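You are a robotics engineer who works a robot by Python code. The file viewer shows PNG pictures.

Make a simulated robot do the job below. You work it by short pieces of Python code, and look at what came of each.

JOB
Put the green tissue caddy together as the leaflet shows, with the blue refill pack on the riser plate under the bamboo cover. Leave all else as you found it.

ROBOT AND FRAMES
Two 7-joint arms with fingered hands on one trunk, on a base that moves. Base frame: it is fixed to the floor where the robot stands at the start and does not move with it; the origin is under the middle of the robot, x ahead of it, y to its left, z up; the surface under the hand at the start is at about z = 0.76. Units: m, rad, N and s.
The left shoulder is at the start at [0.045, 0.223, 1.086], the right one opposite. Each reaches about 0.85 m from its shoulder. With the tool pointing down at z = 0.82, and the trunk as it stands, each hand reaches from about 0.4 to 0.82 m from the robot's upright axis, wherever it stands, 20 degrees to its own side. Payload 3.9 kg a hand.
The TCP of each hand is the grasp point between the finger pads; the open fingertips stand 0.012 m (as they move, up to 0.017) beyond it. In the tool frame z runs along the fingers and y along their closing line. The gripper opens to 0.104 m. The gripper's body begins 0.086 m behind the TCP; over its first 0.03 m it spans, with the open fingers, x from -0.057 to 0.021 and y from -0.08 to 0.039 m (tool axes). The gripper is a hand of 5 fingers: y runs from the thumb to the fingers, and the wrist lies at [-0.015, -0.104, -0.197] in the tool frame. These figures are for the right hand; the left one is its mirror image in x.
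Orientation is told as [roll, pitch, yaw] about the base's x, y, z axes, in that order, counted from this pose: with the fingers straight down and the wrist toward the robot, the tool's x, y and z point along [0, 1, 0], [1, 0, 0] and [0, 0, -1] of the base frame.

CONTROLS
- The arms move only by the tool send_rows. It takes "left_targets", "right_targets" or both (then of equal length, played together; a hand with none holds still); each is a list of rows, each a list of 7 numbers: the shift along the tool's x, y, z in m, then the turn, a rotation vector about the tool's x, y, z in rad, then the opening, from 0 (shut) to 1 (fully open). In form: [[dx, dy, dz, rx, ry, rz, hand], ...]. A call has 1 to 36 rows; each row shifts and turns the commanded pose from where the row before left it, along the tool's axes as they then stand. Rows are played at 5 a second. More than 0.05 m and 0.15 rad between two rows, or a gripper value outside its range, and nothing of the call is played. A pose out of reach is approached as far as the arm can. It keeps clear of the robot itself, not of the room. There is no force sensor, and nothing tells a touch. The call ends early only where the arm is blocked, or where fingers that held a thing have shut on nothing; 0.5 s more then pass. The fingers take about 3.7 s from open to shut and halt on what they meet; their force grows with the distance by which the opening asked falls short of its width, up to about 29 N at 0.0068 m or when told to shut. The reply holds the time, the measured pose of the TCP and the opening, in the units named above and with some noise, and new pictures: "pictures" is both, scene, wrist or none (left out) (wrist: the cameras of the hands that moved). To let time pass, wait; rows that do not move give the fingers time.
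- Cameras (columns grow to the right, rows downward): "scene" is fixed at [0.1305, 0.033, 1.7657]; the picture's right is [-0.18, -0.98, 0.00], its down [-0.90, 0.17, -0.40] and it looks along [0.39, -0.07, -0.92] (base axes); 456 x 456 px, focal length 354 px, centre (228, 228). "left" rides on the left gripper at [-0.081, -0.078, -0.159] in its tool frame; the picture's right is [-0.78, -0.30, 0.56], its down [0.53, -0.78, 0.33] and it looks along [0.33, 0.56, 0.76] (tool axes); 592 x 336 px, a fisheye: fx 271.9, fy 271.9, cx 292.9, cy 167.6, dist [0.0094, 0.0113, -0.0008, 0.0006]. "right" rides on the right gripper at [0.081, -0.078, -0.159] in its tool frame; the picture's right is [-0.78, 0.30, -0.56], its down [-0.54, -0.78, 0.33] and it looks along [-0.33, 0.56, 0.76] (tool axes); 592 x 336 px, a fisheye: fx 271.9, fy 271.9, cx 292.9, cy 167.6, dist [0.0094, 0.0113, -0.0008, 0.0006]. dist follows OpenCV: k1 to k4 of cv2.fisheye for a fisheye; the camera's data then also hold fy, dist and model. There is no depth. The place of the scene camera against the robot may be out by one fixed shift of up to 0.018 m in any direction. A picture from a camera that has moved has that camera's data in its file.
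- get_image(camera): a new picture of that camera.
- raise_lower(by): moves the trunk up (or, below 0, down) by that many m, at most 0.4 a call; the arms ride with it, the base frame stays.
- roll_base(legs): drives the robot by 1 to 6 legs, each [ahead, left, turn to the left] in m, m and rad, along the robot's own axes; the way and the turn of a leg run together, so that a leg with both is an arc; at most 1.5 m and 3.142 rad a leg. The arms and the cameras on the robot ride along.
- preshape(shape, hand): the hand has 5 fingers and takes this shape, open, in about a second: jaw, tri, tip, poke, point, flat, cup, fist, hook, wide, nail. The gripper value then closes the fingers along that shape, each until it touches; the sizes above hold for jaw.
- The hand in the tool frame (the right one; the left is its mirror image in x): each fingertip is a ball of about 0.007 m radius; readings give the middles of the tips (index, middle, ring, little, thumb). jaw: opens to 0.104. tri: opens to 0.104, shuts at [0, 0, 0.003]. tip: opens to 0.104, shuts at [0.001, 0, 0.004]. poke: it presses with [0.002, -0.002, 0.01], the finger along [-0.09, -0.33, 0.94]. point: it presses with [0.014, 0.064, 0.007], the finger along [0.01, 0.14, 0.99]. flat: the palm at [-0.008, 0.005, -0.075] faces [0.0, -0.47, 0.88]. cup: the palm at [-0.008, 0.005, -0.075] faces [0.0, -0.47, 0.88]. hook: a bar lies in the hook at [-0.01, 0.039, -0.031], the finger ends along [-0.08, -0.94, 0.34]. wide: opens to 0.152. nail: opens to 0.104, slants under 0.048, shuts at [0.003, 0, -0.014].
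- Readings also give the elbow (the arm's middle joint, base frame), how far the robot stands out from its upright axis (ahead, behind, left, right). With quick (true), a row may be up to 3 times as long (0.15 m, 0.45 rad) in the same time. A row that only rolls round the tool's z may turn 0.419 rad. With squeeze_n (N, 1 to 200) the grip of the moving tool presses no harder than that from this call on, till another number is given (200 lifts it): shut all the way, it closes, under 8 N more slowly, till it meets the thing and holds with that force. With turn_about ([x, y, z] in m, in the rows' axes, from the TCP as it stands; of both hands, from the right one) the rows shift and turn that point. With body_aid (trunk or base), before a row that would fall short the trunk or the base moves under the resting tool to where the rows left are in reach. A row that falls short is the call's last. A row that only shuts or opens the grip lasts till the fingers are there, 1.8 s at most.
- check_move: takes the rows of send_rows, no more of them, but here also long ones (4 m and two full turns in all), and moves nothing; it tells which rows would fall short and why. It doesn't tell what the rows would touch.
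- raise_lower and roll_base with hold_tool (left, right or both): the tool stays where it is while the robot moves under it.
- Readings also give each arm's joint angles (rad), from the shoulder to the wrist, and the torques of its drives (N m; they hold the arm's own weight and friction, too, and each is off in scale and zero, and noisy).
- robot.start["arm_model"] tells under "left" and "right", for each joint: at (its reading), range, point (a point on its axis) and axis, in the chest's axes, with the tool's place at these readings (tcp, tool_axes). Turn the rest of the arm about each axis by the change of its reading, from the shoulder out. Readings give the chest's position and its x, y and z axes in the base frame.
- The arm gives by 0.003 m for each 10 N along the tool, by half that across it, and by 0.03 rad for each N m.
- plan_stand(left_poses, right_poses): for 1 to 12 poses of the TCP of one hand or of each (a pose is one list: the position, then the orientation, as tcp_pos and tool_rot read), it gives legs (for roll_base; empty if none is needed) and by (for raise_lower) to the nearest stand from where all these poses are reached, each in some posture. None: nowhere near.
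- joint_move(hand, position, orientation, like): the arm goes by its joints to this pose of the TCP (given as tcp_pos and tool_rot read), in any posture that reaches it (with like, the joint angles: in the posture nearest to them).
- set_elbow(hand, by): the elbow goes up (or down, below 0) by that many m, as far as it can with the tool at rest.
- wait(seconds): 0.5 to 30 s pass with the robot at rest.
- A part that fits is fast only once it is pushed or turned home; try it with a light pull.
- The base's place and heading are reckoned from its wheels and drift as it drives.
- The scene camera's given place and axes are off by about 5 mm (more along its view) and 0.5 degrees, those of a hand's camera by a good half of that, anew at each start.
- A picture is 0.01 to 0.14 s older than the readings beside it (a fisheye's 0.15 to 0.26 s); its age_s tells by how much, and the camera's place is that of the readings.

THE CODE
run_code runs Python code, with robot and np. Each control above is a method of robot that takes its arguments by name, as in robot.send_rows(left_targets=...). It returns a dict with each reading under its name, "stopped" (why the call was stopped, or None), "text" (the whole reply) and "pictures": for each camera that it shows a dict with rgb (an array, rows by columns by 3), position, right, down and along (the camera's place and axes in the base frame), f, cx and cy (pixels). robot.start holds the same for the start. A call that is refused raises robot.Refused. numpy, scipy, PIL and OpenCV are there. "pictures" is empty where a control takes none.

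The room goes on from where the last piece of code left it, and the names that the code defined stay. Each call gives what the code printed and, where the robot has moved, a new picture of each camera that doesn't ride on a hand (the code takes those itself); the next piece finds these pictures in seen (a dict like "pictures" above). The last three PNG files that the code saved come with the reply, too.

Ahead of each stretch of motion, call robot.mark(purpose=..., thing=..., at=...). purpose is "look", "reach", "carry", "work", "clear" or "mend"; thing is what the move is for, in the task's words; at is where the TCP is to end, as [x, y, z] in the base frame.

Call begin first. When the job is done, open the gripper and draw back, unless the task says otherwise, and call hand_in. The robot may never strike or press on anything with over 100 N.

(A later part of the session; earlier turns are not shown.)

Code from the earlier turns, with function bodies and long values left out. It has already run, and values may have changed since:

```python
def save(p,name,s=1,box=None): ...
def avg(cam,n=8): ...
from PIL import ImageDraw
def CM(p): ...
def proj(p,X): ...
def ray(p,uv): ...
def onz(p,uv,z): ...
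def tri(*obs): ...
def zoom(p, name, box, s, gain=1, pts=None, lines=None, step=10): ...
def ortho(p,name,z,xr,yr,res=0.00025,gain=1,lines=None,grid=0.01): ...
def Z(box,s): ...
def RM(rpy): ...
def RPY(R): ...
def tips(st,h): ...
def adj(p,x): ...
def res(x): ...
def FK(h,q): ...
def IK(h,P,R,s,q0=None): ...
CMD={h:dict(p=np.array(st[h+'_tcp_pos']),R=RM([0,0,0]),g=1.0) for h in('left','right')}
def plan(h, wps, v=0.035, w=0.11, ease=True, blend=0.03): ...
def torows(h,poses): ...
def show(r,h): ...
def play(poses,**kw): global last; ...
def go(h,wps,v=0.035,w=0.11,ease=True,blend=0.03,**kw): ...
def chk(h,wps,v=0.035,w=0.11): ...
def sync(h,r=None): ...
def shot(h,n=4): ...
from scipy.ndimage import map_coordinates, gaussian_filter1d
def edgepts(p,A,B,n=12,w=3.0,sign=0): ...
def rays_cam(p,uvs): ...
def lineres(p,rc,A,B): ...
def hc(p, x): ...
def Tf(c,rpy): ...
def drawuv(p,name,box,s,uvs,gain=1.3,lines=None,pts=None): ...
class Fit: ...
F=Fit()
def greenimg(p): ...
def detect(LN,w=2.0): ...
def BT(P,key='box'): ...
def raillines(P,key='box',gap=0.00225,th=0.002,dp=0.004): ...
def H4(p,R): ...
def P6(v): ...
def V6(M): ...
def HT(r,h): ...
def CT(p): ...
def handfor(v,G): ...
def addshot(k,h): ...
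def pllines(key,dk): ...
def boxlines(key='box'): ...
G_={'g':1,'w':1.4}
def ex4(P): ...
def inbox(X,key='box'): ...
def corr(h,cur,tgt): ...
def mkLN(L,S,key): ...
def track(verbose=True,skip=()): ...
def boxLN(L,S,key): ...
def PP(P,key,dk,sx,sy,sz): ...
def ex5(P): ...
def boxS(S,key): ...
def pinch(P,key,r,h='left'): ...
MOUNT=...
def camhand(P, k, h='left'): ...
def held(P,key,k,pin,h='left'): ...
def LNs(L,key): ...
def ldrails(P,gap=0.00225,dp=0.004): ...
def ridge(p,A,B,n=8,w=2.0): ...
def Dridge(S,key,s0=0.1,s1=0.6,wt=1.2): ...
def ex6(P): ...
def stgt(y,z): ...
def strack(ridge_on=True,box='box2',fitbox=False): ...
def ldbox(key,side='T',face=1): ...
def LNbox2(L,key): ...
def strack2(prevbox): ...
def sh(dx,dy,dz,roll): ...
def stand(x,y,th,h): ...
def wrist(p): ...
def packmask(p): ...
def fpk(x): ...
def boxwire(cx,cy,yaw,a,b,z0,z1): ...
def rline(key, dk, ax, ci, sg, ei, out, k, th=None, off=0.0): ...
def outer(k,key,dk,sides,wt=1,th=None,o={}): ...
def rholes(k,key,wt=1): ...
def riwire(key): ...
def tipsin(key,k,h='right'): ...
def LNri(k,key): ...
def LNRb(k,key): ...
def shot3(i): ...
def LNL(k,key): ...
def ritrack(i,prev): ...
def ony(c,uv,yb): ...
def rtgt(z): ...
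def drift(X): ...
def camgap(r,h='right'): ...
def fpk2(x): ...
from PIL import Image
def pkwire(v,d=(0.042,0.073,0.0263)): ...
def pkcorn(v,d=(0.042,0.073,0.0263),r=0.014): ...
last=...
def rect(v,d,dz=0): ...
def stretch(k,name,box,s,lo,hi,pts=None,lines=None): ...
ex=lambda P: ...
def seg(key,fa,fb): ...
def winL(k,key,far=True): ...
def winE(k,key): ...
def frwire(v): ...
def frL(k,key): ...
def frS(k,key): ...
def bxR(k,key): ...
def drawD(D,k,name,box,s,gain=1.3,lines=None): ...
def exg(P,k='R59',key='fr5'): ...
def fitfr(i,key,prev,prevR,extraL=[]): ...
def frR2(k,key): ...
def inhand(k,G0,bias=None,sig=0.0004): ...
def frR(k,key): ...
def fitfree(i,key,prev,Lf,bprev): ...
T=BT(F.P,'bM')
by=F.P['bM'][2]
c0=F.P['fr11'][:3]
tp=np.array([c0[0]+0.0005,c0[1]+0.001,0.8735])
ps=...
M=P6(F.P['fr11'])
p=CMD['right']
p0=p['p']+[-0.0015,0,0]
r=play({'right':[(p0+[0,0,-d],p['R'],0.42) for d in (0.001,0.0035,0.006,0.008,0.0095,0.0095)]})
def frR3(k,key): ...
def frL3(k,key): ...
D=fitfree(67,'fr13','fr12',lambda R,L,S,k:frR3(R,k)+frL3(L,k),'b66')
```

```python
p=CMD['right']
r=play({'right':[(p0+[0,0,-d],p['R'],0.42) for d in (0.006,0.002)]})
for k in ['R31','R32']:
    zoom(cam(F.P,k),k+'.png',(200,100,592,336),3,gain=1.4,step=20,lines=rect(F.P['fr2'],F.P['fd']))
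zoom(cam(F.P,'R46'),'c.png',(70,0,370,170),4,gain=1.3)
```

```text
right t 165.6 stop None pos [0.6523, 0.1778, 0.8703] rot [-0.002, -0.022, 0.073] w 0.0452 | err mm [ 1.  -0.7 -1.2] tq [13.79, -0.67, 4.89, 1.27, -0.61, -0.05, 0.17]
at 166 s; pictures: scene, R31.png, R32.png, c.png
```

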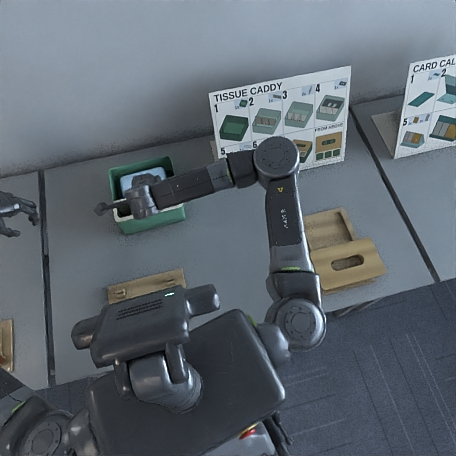

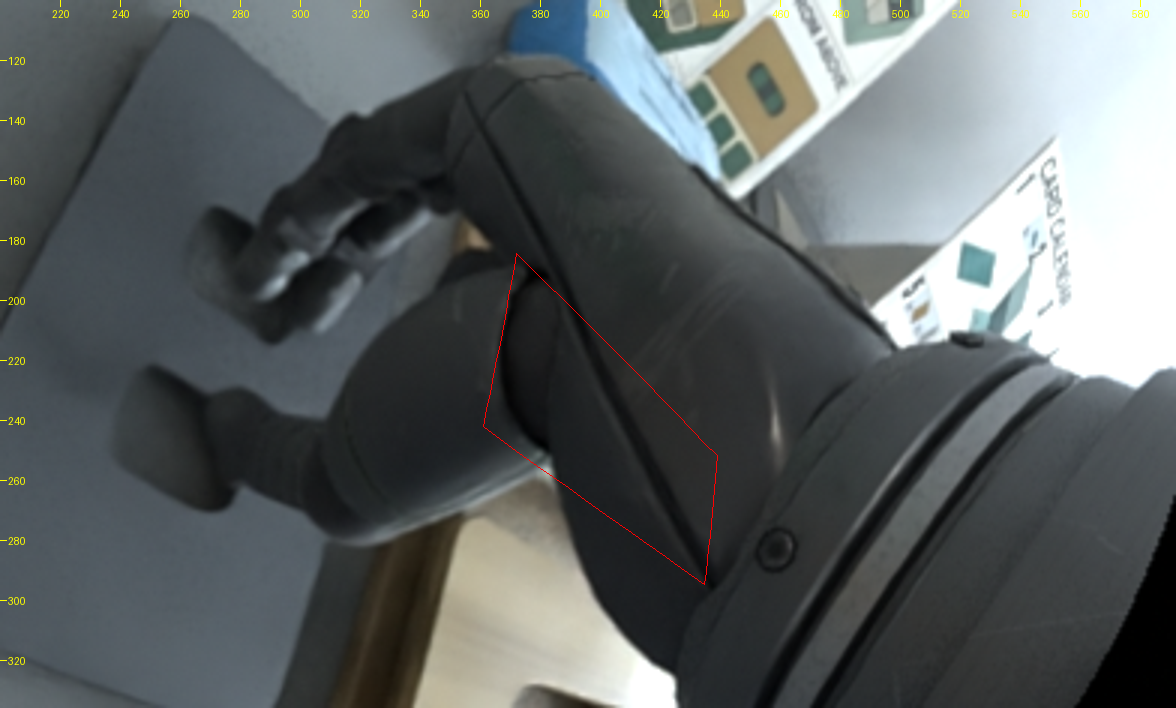

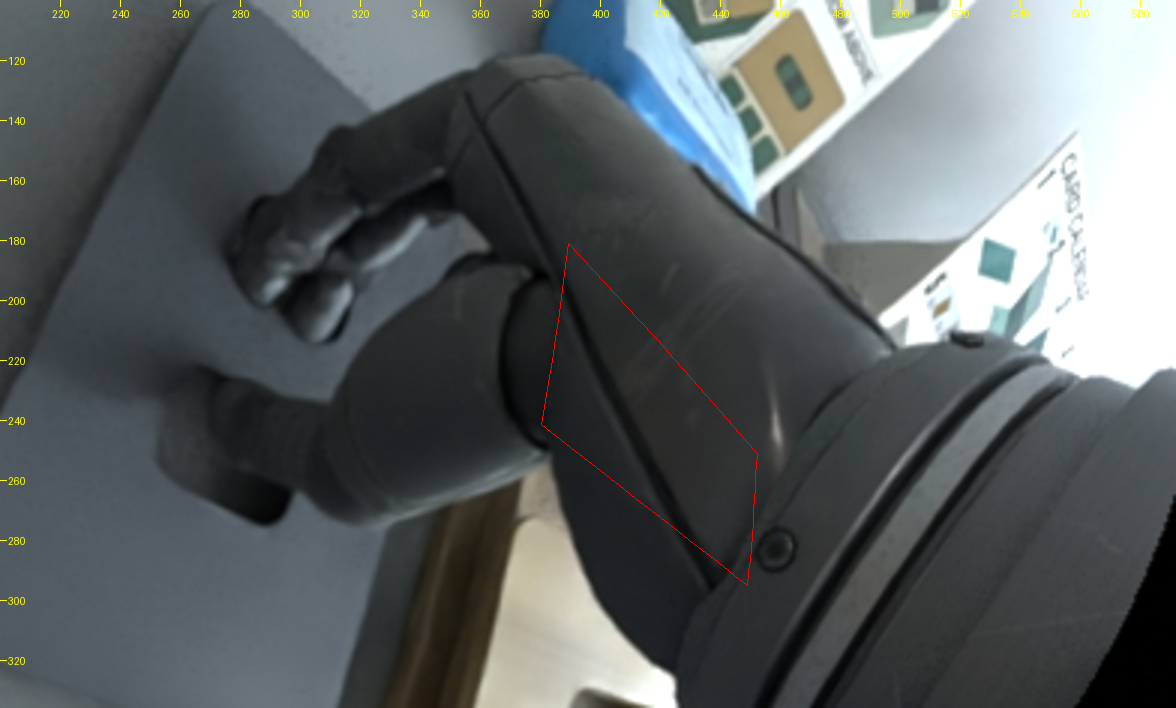

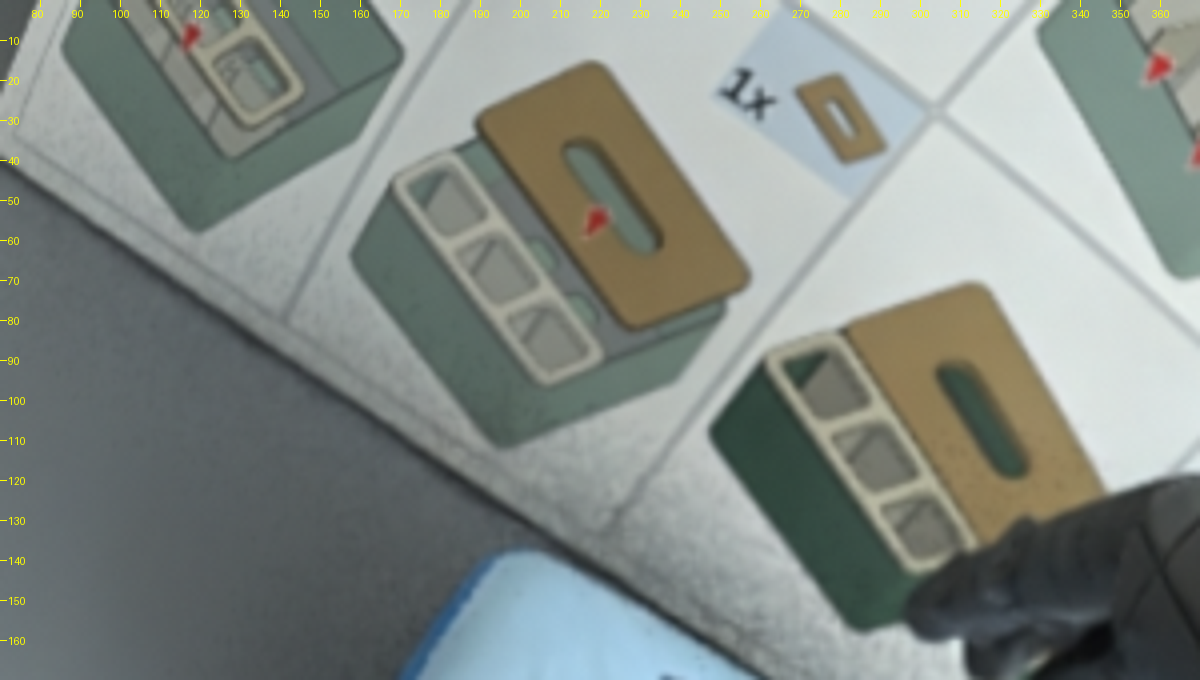

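```python
def prof(k,key,ax,rng,oth,z=0,n=15):
    c=cam(F.P,k); M=P6(F.P[key]); ts=np.arange(rng[0],rng[1],0.0001); acc=0
    for o in np.linspace(*oth,n):
        X=np.stack([ts,np.full_like(ts,o)] if ax==0 else [np.full_like(ts,o),ts],-1); X=np.c_[X,np.full_like(ts,z),np.ones_like(ts)]@M.T
        q=proj(c,X[:,:3])-0.5; acc=acc+np.stack([map_coordinates(c['rgb'][...,j],[q[:,1],q[:,0]],order=3) for j in range(3)],-1)/n
    o=np.linalg.inv(M)@np.r_[c['position'],1]
    return ts,acc,o[:3]
def plotprofs(items,name,W=1200,Hh=170):
    im=Image.new('RGB',(W,Hh*len(items)),'white'); d=ImageDraw.Draw(im)
    for i,(lab,ts,a) in enumerate(items):
        u=(ts-ts[0])/(ts[-1]-ts[0])*W
        for t in np.arange(np.ceil(ts[0]*1000),ts[-1]*1000):
            x=(t/1000-ts[0])/(ts[-1]-ts[0])*W; d.line([(x,i*Hh),(x,(i+1)*Hh)],fill=(225,225,225) if t%5 else (160,160,160))
            if t%5==0: d.text((x+2,i*Hh+Hh-12),'%d'%t,fill='black')
        for j,col in enumerate(['red','green','blue']): d.line(list(zip(u,(i+1)*Hh-a[:,j]/220*Hh)),fill=col)
        d.text((4,i*Hh+2),lab,fill='black'); d.line([(0,(i+1)*Hh-1),(W,(i+1)*Hh-1)],fill='black')
    im.save(name)
it=[]
for k,key in [('R55','fr3'),('R53','fr2'),('R56','fr3'),('R59','fr5'),('R61','fr7'),('R62','fr8'),('R65','fr11'),('R67','fr13')]:
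    ts,a,o=prof(k,key,0,(-0.048,-0.018),(0.047,0.076)); it.append(('%s slope %.2f'%(k,(-0.0343-o[0])/o[2]),ts,a))
plotprofs(it,'a.png',Hh=150)
it=[]
for k,key in [('R55','fr3'),('R53','fr2'),('R56','fr3'),('R57','fr4'),('R59','fr5'),('R65','fr11'),('R67','fr13')]:
    ts,a,o=prof(k,key,0,(0.008,0.04),(0.047,0.076)); it.append(('%s slope %.2f'%(k,(0.024-o[0])/o[2]),ts,a))
plotprofs(it,'b.png',Hh=150)
it=[]
for k,key in [('R53','fr2'),('R59','fr5'),('L59','fr5'),('L61','fr7'),('L62','fr8'),('L65','fr11'),('L67','fr13')]:
    ts,a,o=prof(k,key,1,(0.08,0.115),(-0.012,0.012)); it.append(('%s slope %.2f'%(k,(o[1]-0.0975)/o[2]),ts,a))
plotprofs(it,'c.png',Hh=150)
```

```text
at 166 s; pictures: a.png, b.png, c.png
```

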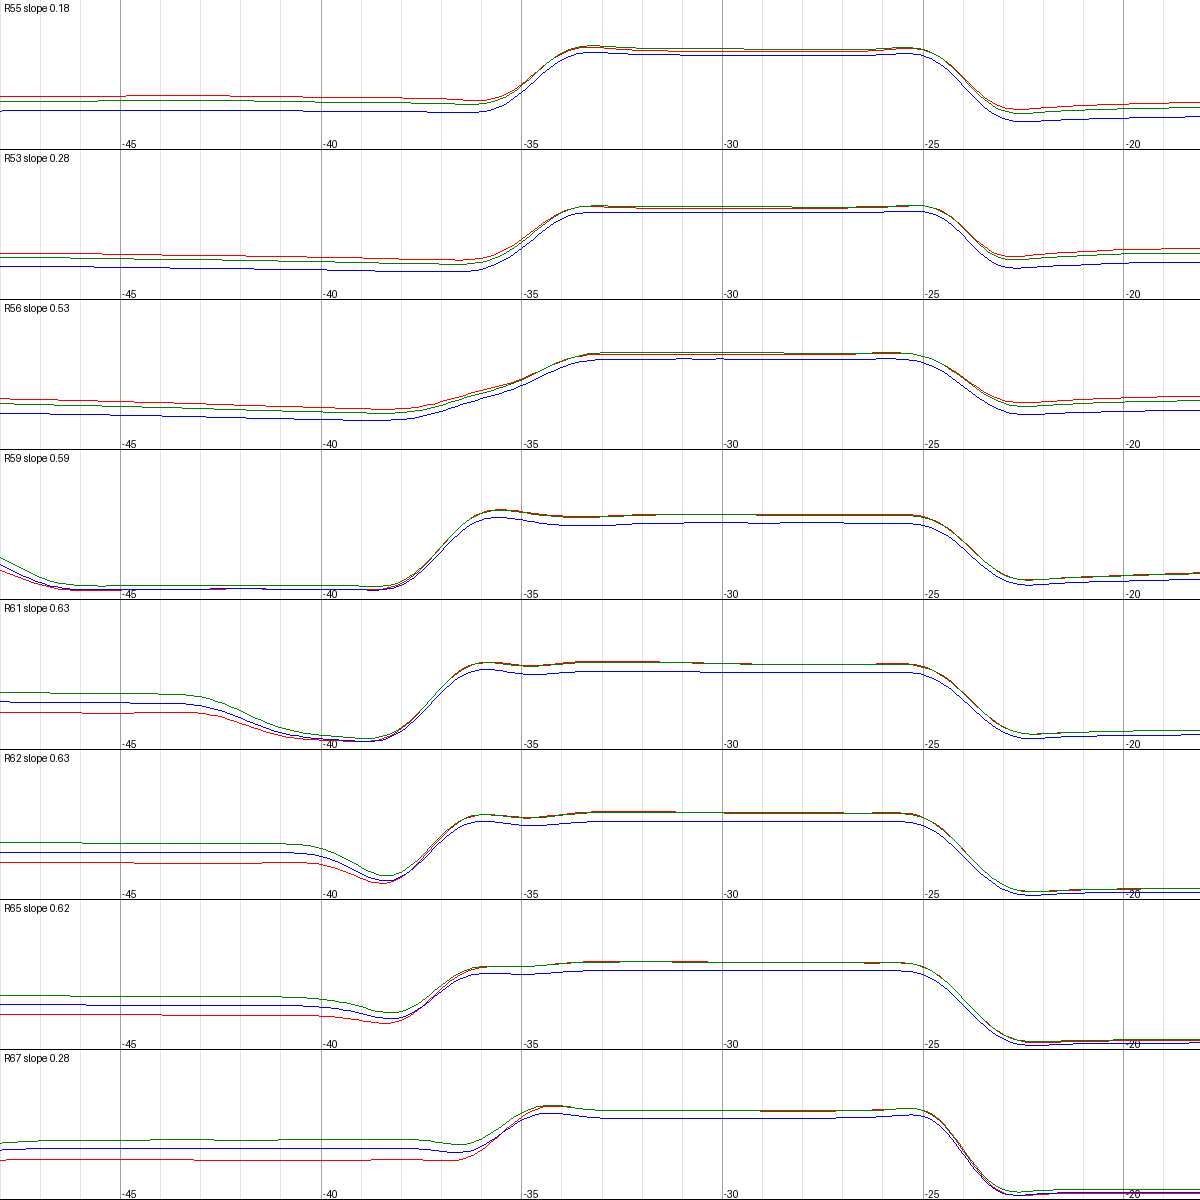

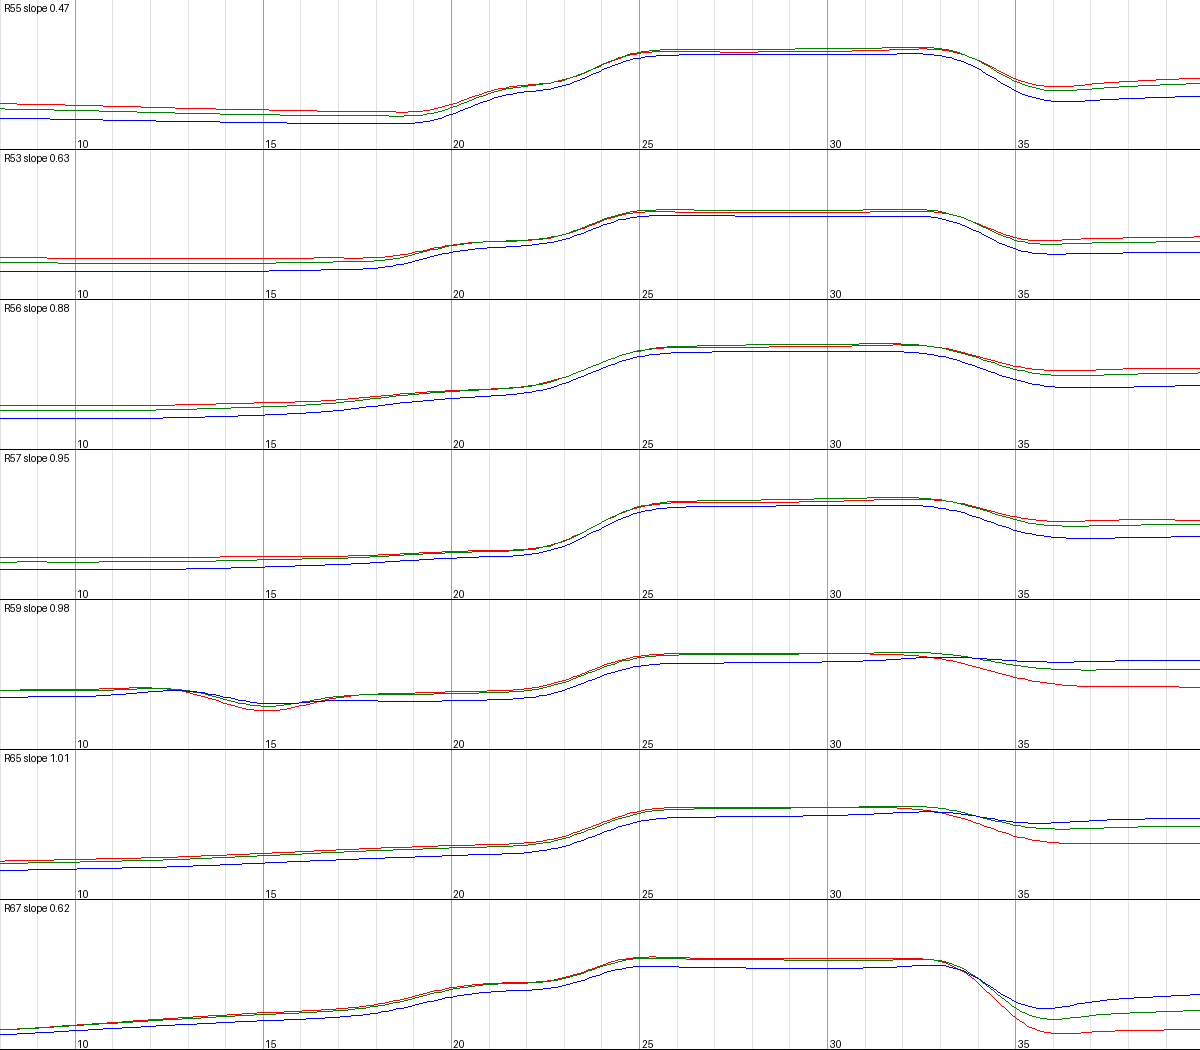

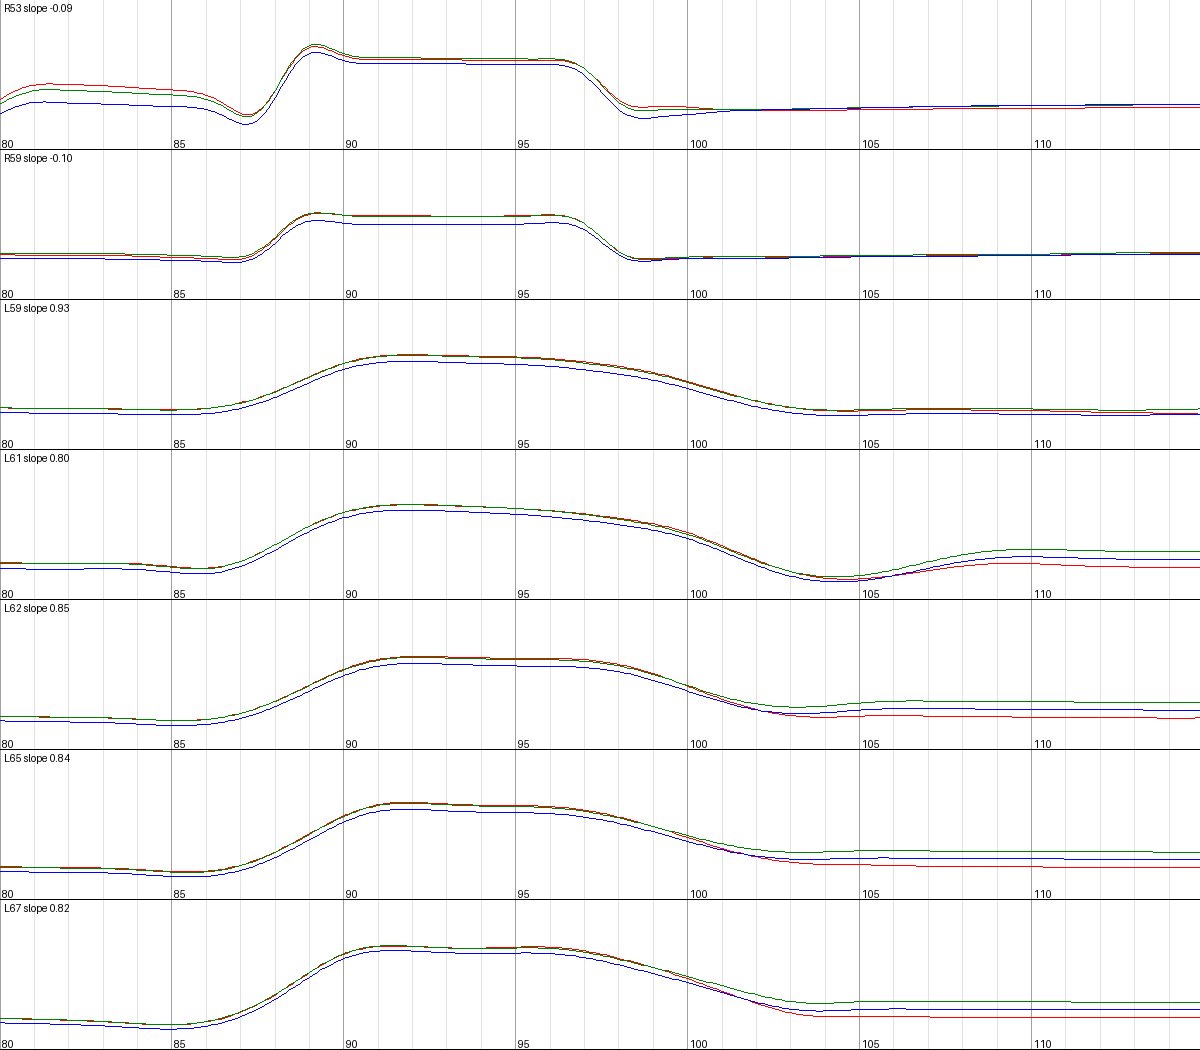

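```python
print([k for k in IM if k[0]=='S'][:8])
k0=[k for k in IM if k[0]=='S'][0]
zoom(cam(F.P,k0),'a.png',(0,0,456,456),2,step=50)
def virt(h,p,R):
    Mx=H4(np.array(p,float),R)@MOUNT[h]; c=dict(IM['L67' if h=='left' else 'R67']); c['position']=Mx[:3,3]; c['right']=Mx[:3,0]; c['down']=Mx[:3,1]; c['along']=Mx[:3,2]; return c
c=virt('left',last['left_tcp_pos'],RM(last['left_tool_rot'])); c2=cam(F.P,'L67'); print(c['position'],c2['position'],c['along'],c2['along'])
corn=[T(a*0.0946,b*0.0978,0.856) for a,b in [(-1,1),(1,1),(1,-1),(-1,-1)]]
for campos in [(0.54,0.42,0.905),(0.55,0.40,0.895)]:
  for pit in (-0.7,-0.9,-1.1):
    for yw in (-0.55,-0.7,-0.85):
        R=RM([0,pit,yw]); p=np.array(campos)-R@MOUNT['left'][:3,3]; c=virt('left',p,R); q,e,el=IK('left',p,R,last)
        print(campos,pit,yw,np.round(p,3),'gap',round(inbox(p,'bM')[1]-0.0978,3),np.round(proj(c,np.array(corn))).astype(int).tolist(),round(e,4),np.round(el,2))
```

```text
['S0', 'S3', 'S4', 'S5', 'S6', 'S7', 'S8', 'S9']
[0.4779 0.4831 1.1206] [0.4781 0.483  1.1205] [ 0.6016 -0.2408 -0.7616] [ 0.6007 -0.242  -0.762 ]
(0.54, 0.42, 0.905) -0.7 -0.55 [0.721 0.404 0.833] gap 0.123 [[510, 51], [341, 110], [423, 37], [541, -18]] 0.0 [0.26 0.49 0.85]
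(0.54, 0.42, 0.905) -0.7 -0.7 [0.716 0.377 0.833] gap 0.097 [[474, 69], [309, 134], [389, 59], [501, 1]] 0.0 [0.27 0.49 0.86]
(0.54, 0.42, 0.905) -0.7 -0.85 [0.708 0.351 0.833] gap 0.071 [[439, 88], [278, 159], [355, 82], [464, 22]] 0.0 [0.29 0.48 0.86]
(0.54, 0.42, 0.905) -0.9 -0.55 [0.73  0.398 0.867] gap 0.117 [[541, 96], [372, 155], [455, 83], [570, 23]] 0.0 [0.26 0.47 0.84]
(0.54, 0.42, 0.905) -0.9 -0.7 [0.725 0.37  0.867] gap 0.089 [[505, 115], [339, 178], [421, 105], [531, 45]] 0.0 [0.28 0.46 0.85]
(0.54, 0.42, 0.905) -0.9 -0.85 [0.715 0.343 0.867] gap 0.063 [[470, 135], [306, 201], [387, 128], [495, 67]] 0.0 [0.29 0.46 0.85]
(0.54, 0.42, 0.905) -1.1 -0.55 [0.733 0.396 0.902] gap 0.114 [[572, 141], [401, 202], [486, 130], [600, 63]] 0.0 [0.27 0.43 0.83]
(0.54, 0.42, 0.905) -1.1 -0.7 [0.728 0.367 0.902] gap 0.086 [[535, 162], [366, 224], [451, 153], [562, 88]] 0.0 [0.28 0.43 0.84]
(0.54, 0.42, 0.905) -1.1 -0.85 [0.718 0.34  0.902] gap 0.059 [[500, 183], [331, 245], [417, 175], [526, 112]] 0.0 [0.3  0.43 0.85]
(0.55, 0.4, 0.895) -0.7 -0.55 [0.731 0.384 0.823] gap 0.102 [[508, 45], [327, 112], [418, 34], [542, -26]] 0.0 [0.27 0.48 0.85]
(0.55, 0.4, 0.895) -0.7 -0.7 [0.726 0.357 0.823] gap 0.076 [[471, 63], [295, 137], [383, 57], [502, -6]] 0.0 [0.28 0.47 0.86]
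(0.55, 0.4, 0.895) -0.7 -0.85 [0.718 0.331 0.823] gap 0.051 [[436, 82], [263, 162], [349, 80], [464, 14]] 0.0 [0.29 0.47 0.86]
(0.55, 0.4, 0.895) -0.9 -0.55 [0.74  0.378 0.857] gap 0.096 [[539, 89], [358, 157], [449, 80], [570, 14]] 0.0 [0.27 0.45 0.84]
(0.55, 0.4, 0.895) -0.9 -0.7 [0.735 0.35  0.857] gap 0.068 [[502, 109], [324, 180], [415, 103], [532, 37]] 0.0 [0.28 0.45 0.84]
(0.55, 0.4, 0.895) -0.9 -0.85 [0.725 0.323 0.857] gap 0.042 [[467, 129], [291, 203], [381, 126], [495, 59]] 0.0 [0.3  0.44 0.85]
(0.55, 0.4, 0.895) -1.1 -0.55 [0.743 0.376 0.892] gap 0.094 [[570, 134], [386, 203], [481, 127], [600, 54]] 0.0 [0.28 0.42 0.83]
(0.55, 0.4, 0.895) -1.1 -0.7 [0.738 0.347 0.892] gap 0.065 [[533, 155], [351, 225], [446, 150], [562, 80]] 0.0 [0.29 0.42 0.84]
(0.55, 0.4, 0.895) -1.1 -0.85 [0.728 0.32  0.892] gap 0.039 [[497, 177], [316, 246], [411, 173], [526, 104]] 0.0 [0.3  0.42 0.85]
at 166 s; pictures: a.png
```

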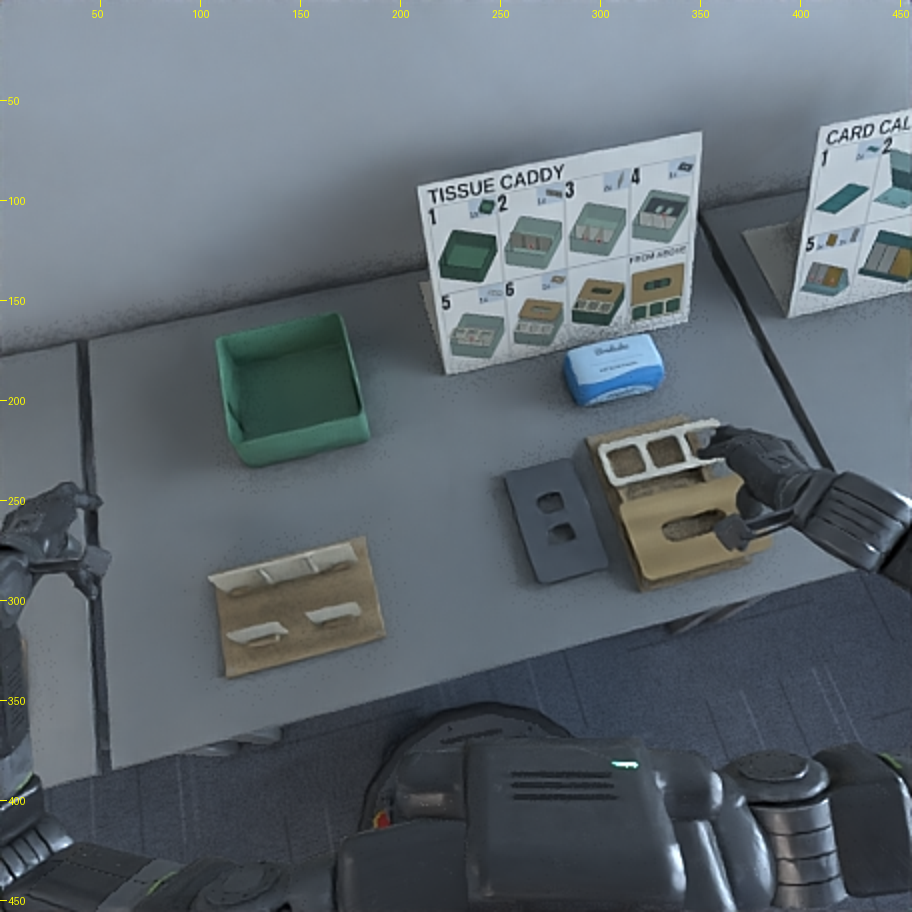

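```python
R=RM([0,-0.7,-0.78]); pL=np.array([0.50,0.425,0.92])-R@MOUNT['left'][:3,3]; c=virt('left',pL,R)
print(pL,inbox(pL,'bM'),np.round(proj(c,np.array(corn))).astype(int).tolist(),IK('left',pL,R,last),CMD['left'])
t=chk('left',[(pL,R,None)],v=0.025,w=0.1)
print(onz(cam(F.P,'S59'),np.array([12,320.]),0.77),onz(cam(F.P,'S59'),np.array([12,368.]),0.77))
```

```text
[0.6723 0.3681 0.8485] [-0.0259  0.1888  0.8485] [[419, 112], [288, 160], [361, 86], [461, 35]] (array([ 0.7388,  0.3907, -0.2992,  1.4154,  1.5553, -1.0014, -0.983 ]), np.float64(2.86055991013524e-05), array([0.246 , 0.4974, 0.8472])) {'p': array([0.589 , 0.4672, 0.962 ]), 'R': array([[ 0.7944,  0.6074, -0.0018],
       [ 0.6074, -0.7944, -0.0026],
       [-0.003 ,  0.001 , -1.    ]]), 'g': 0.3}
every row is in reach
left fingertips at the last pose, as now bent (base frame): [[0.68, 0.348, 0.859], [0.693, 0.361, 0.859], [0.661, 0.415, 0.886], [0.665, 0.426, 0.89], [0.661, 0.38, 0.83]]
[0.4174 0.5921 0.77  ] [0.2911 0.586  0.77  ]
at 166 s; pictures: scene
```

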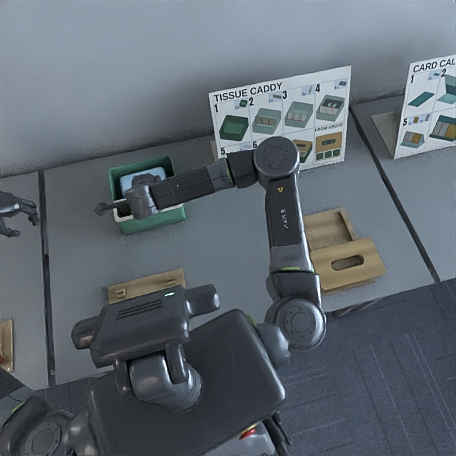

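```python
X=np.array([0.35,0.64,0.78]); best=[]
for k in IM:
    if k[0]=='L':
        c=cam(F.P,k); uv=proj(c,X)
        if 0<uv[0]<592 and 0<uv[1]<336: best.append((k,np.round(uv)))
print(best)
zoom(cam(F.P,'S59'),'a.png',(0,290,80,400),8,gain=1.2)
if best: zoom(cam(F.P,best[-1][0]),'b.png',(0,0,592,336),2,step=50,gain=1.3,pts=[X])
if best: zoom(cam(F.P,best[0][0]),'c.png',(0,0,592,336),2,step=50,gain=1.3,pts=[X])
```

```text
[('L14', array([186., 318.])), ('L15', array([184., 318.])), ('L20', array([198., 308.]))]
at 166 s; pictures: a.png, b.png, c.png
```

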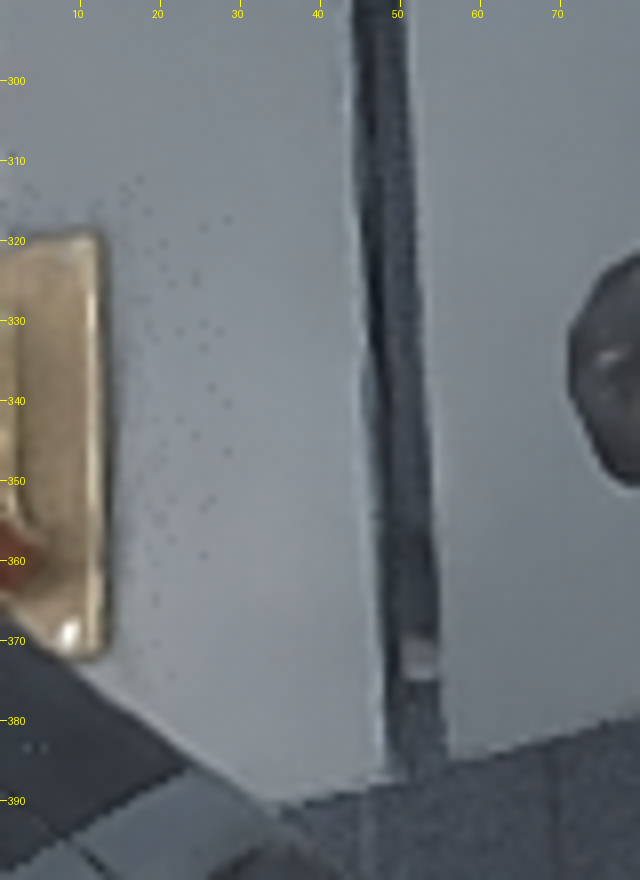

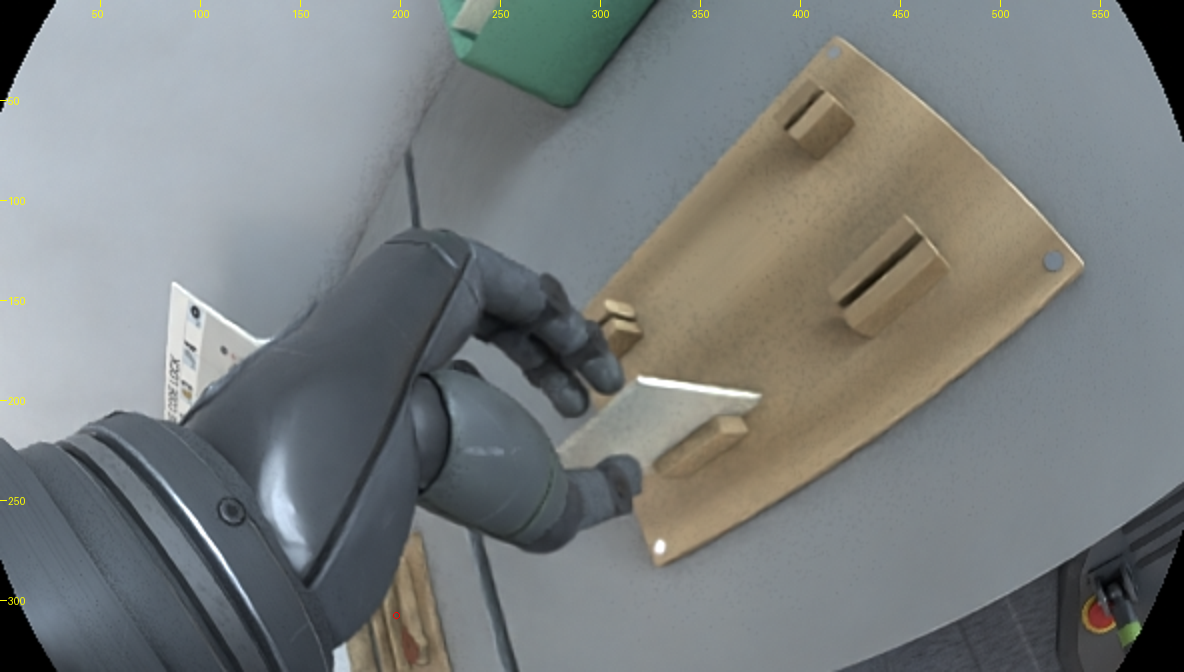

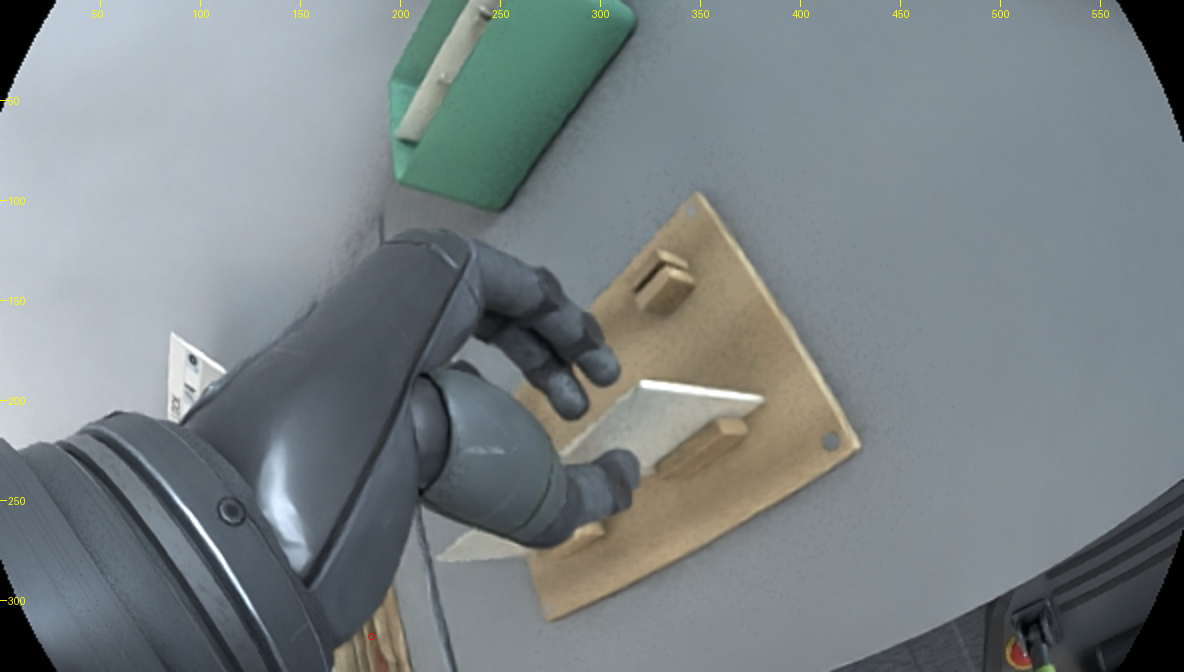

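```python
R=RM([0,-0.72,-0.66]); pL=np.array([0.50,0.43,0.925])-R@MOUNT['left'][:3,3]
robot.mark(purpose='look',thing='joint between white frame and green box',at=[float(x) for x in pL])
ps=plan('left',[(pL,R,None)],v=0.025,w=0.1); print(len(ps))
n1=6
r=play({'left':ps[:n1]}); print(r['left_elbow'])
if r['left_elbow'][2]>0.875 and not r['stopped']:
    r=play({'left':ps[n1:]+[ps[-1]]}); print(r['left_elbow'])
show(r,'right')
shot3(68)
zoom(cam(F.P,'L68'),'a.png',(0,0,592,336),2,step=50,gain=1.2)
zoom(cam(F.P,'L68'),'b.png',(300,0,520,170),5.5,gain=1.3)
```

```text
10
left t 168.2 stop None pos [0.6447, 0.4188, 0.8965] rot [0.026, -0.442, -0.765] w 0.0311 | err mm [ 0.3 -2.9 -0.6] tq [10.19, 5.15, 6.74, 3.38, 0.46, 0.92, 0.08]
[0.2483, 0.553, 0.9021]
left t 169.3 stop None pos [0.6815, 0.3915, 0.8536] rot [-0.006, -0.72, -0.652] w 0.0311 | err mm [ 2.6 -1.8 -3.1] tq [9.68, 4.4, 5.43, 3.82, 0.59, 0.81, 0.02]
[0.2321, 0.5074, 0.8471]
right t 169.3 stop None pos [0.6526, 0.1767, 0.8692] rot [-0.002, -0.024, 0.072] w 0.0429 | err mm [ 1.3 -1.8 -2.3] tq [15.45, 0.01, 5.88, 0.57, -1.11, -0.18, 0.08]
at 169 s; pictures: scene, a.png, b.png
```

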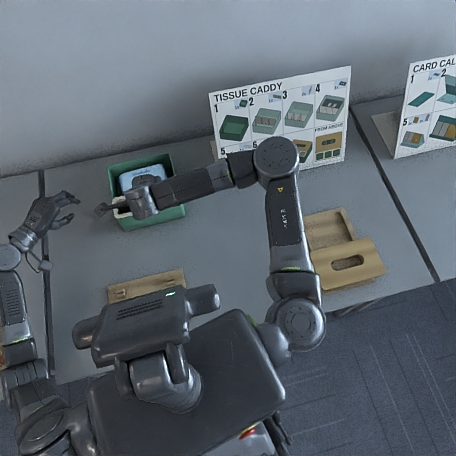

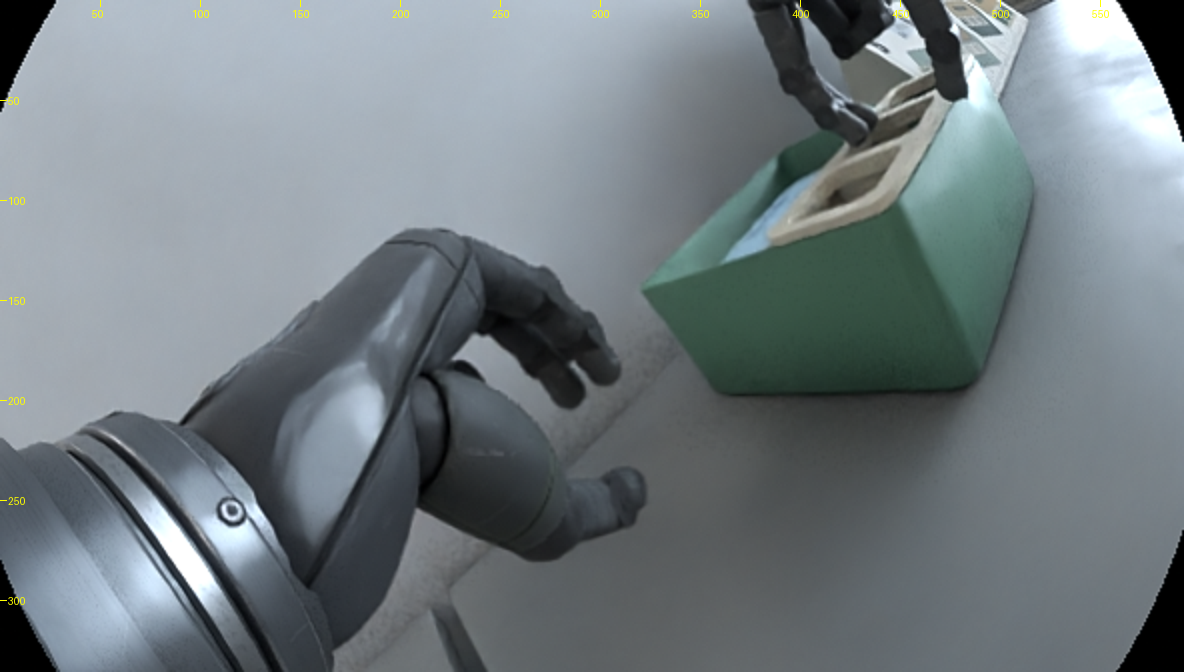

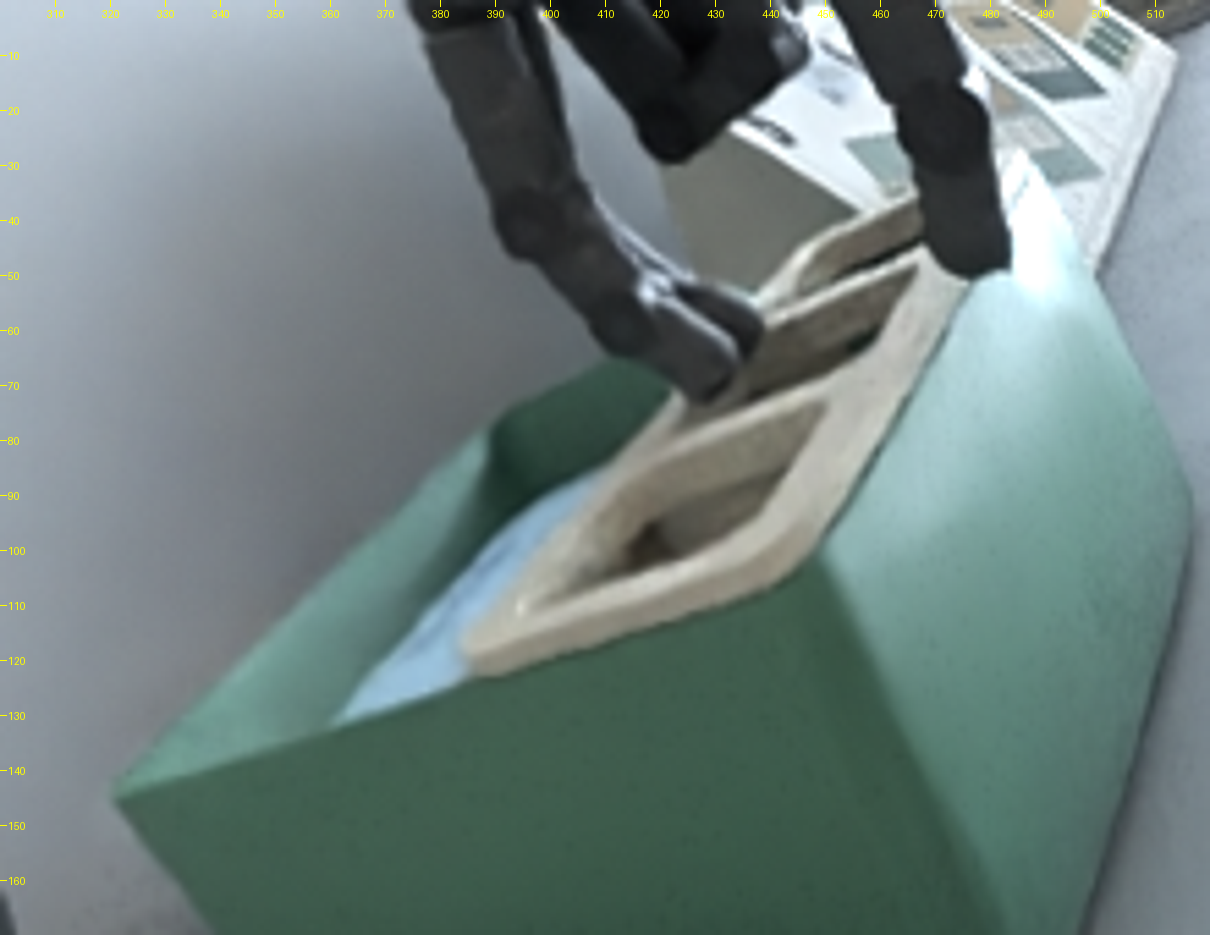

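```python
bw=boxwire(*F.P['b67'],0.0946,0.0978,0.7625,0.8524)
zoom(cam(F.P,'S67'),'s1.png',(90,130,210,250),5,lines=bw); zoom(cam(F.P,'S68'),'s2.png',(90,130,210,250),5,lines=bw)
im=Image.new('RGB',(1200,600)); im.paste(Image.open('s1.png'),(0,0)); im.paste(Image.open('s2.png'),(600,0)); im.save('a.png')
zoom(cam(F.P,'L68'),'b.png',(375,20,495,130),10,gain=1.0)
zoom(cam(F.P,'R68'),'c.png',(130,40,420,336),4,gain=1.3,lines=bw+frwire(F.P['fr13']))
for k in ['R66','R67','R68']:
    s=IM[k]['st']; print(s['robot x, y, heading'],s['chest position'],s['chest axes'])
```

```text
[0.1122, 0.0987, 0.281] [0.1188, 0.1037, 1.0901] [[0.9526, 0.2773, -0.1251], [-0.2795, 0.9601, -0.0007], [0.1199, 0.0356, 0.9921]]
[0.1122, 0.0987, 0.281] [0.1193, 0.1028, 1.0895] [[0.9527, 0.2773, -0.1248], [-0.2795, 0.9601, -0.0006], [0.1197, 0.0355, 0.9922]]
[0.1122, 0.0987, 0.281] [0.1204, 0.1041, 1.0907] [[0.9524, 0.2773, -0.1264], [-0.2796, 0.9601, -0.0004], [0.1212, 0.0357, 0.992]]
at 169 s; pictures: a.png, b.png, c.png
```

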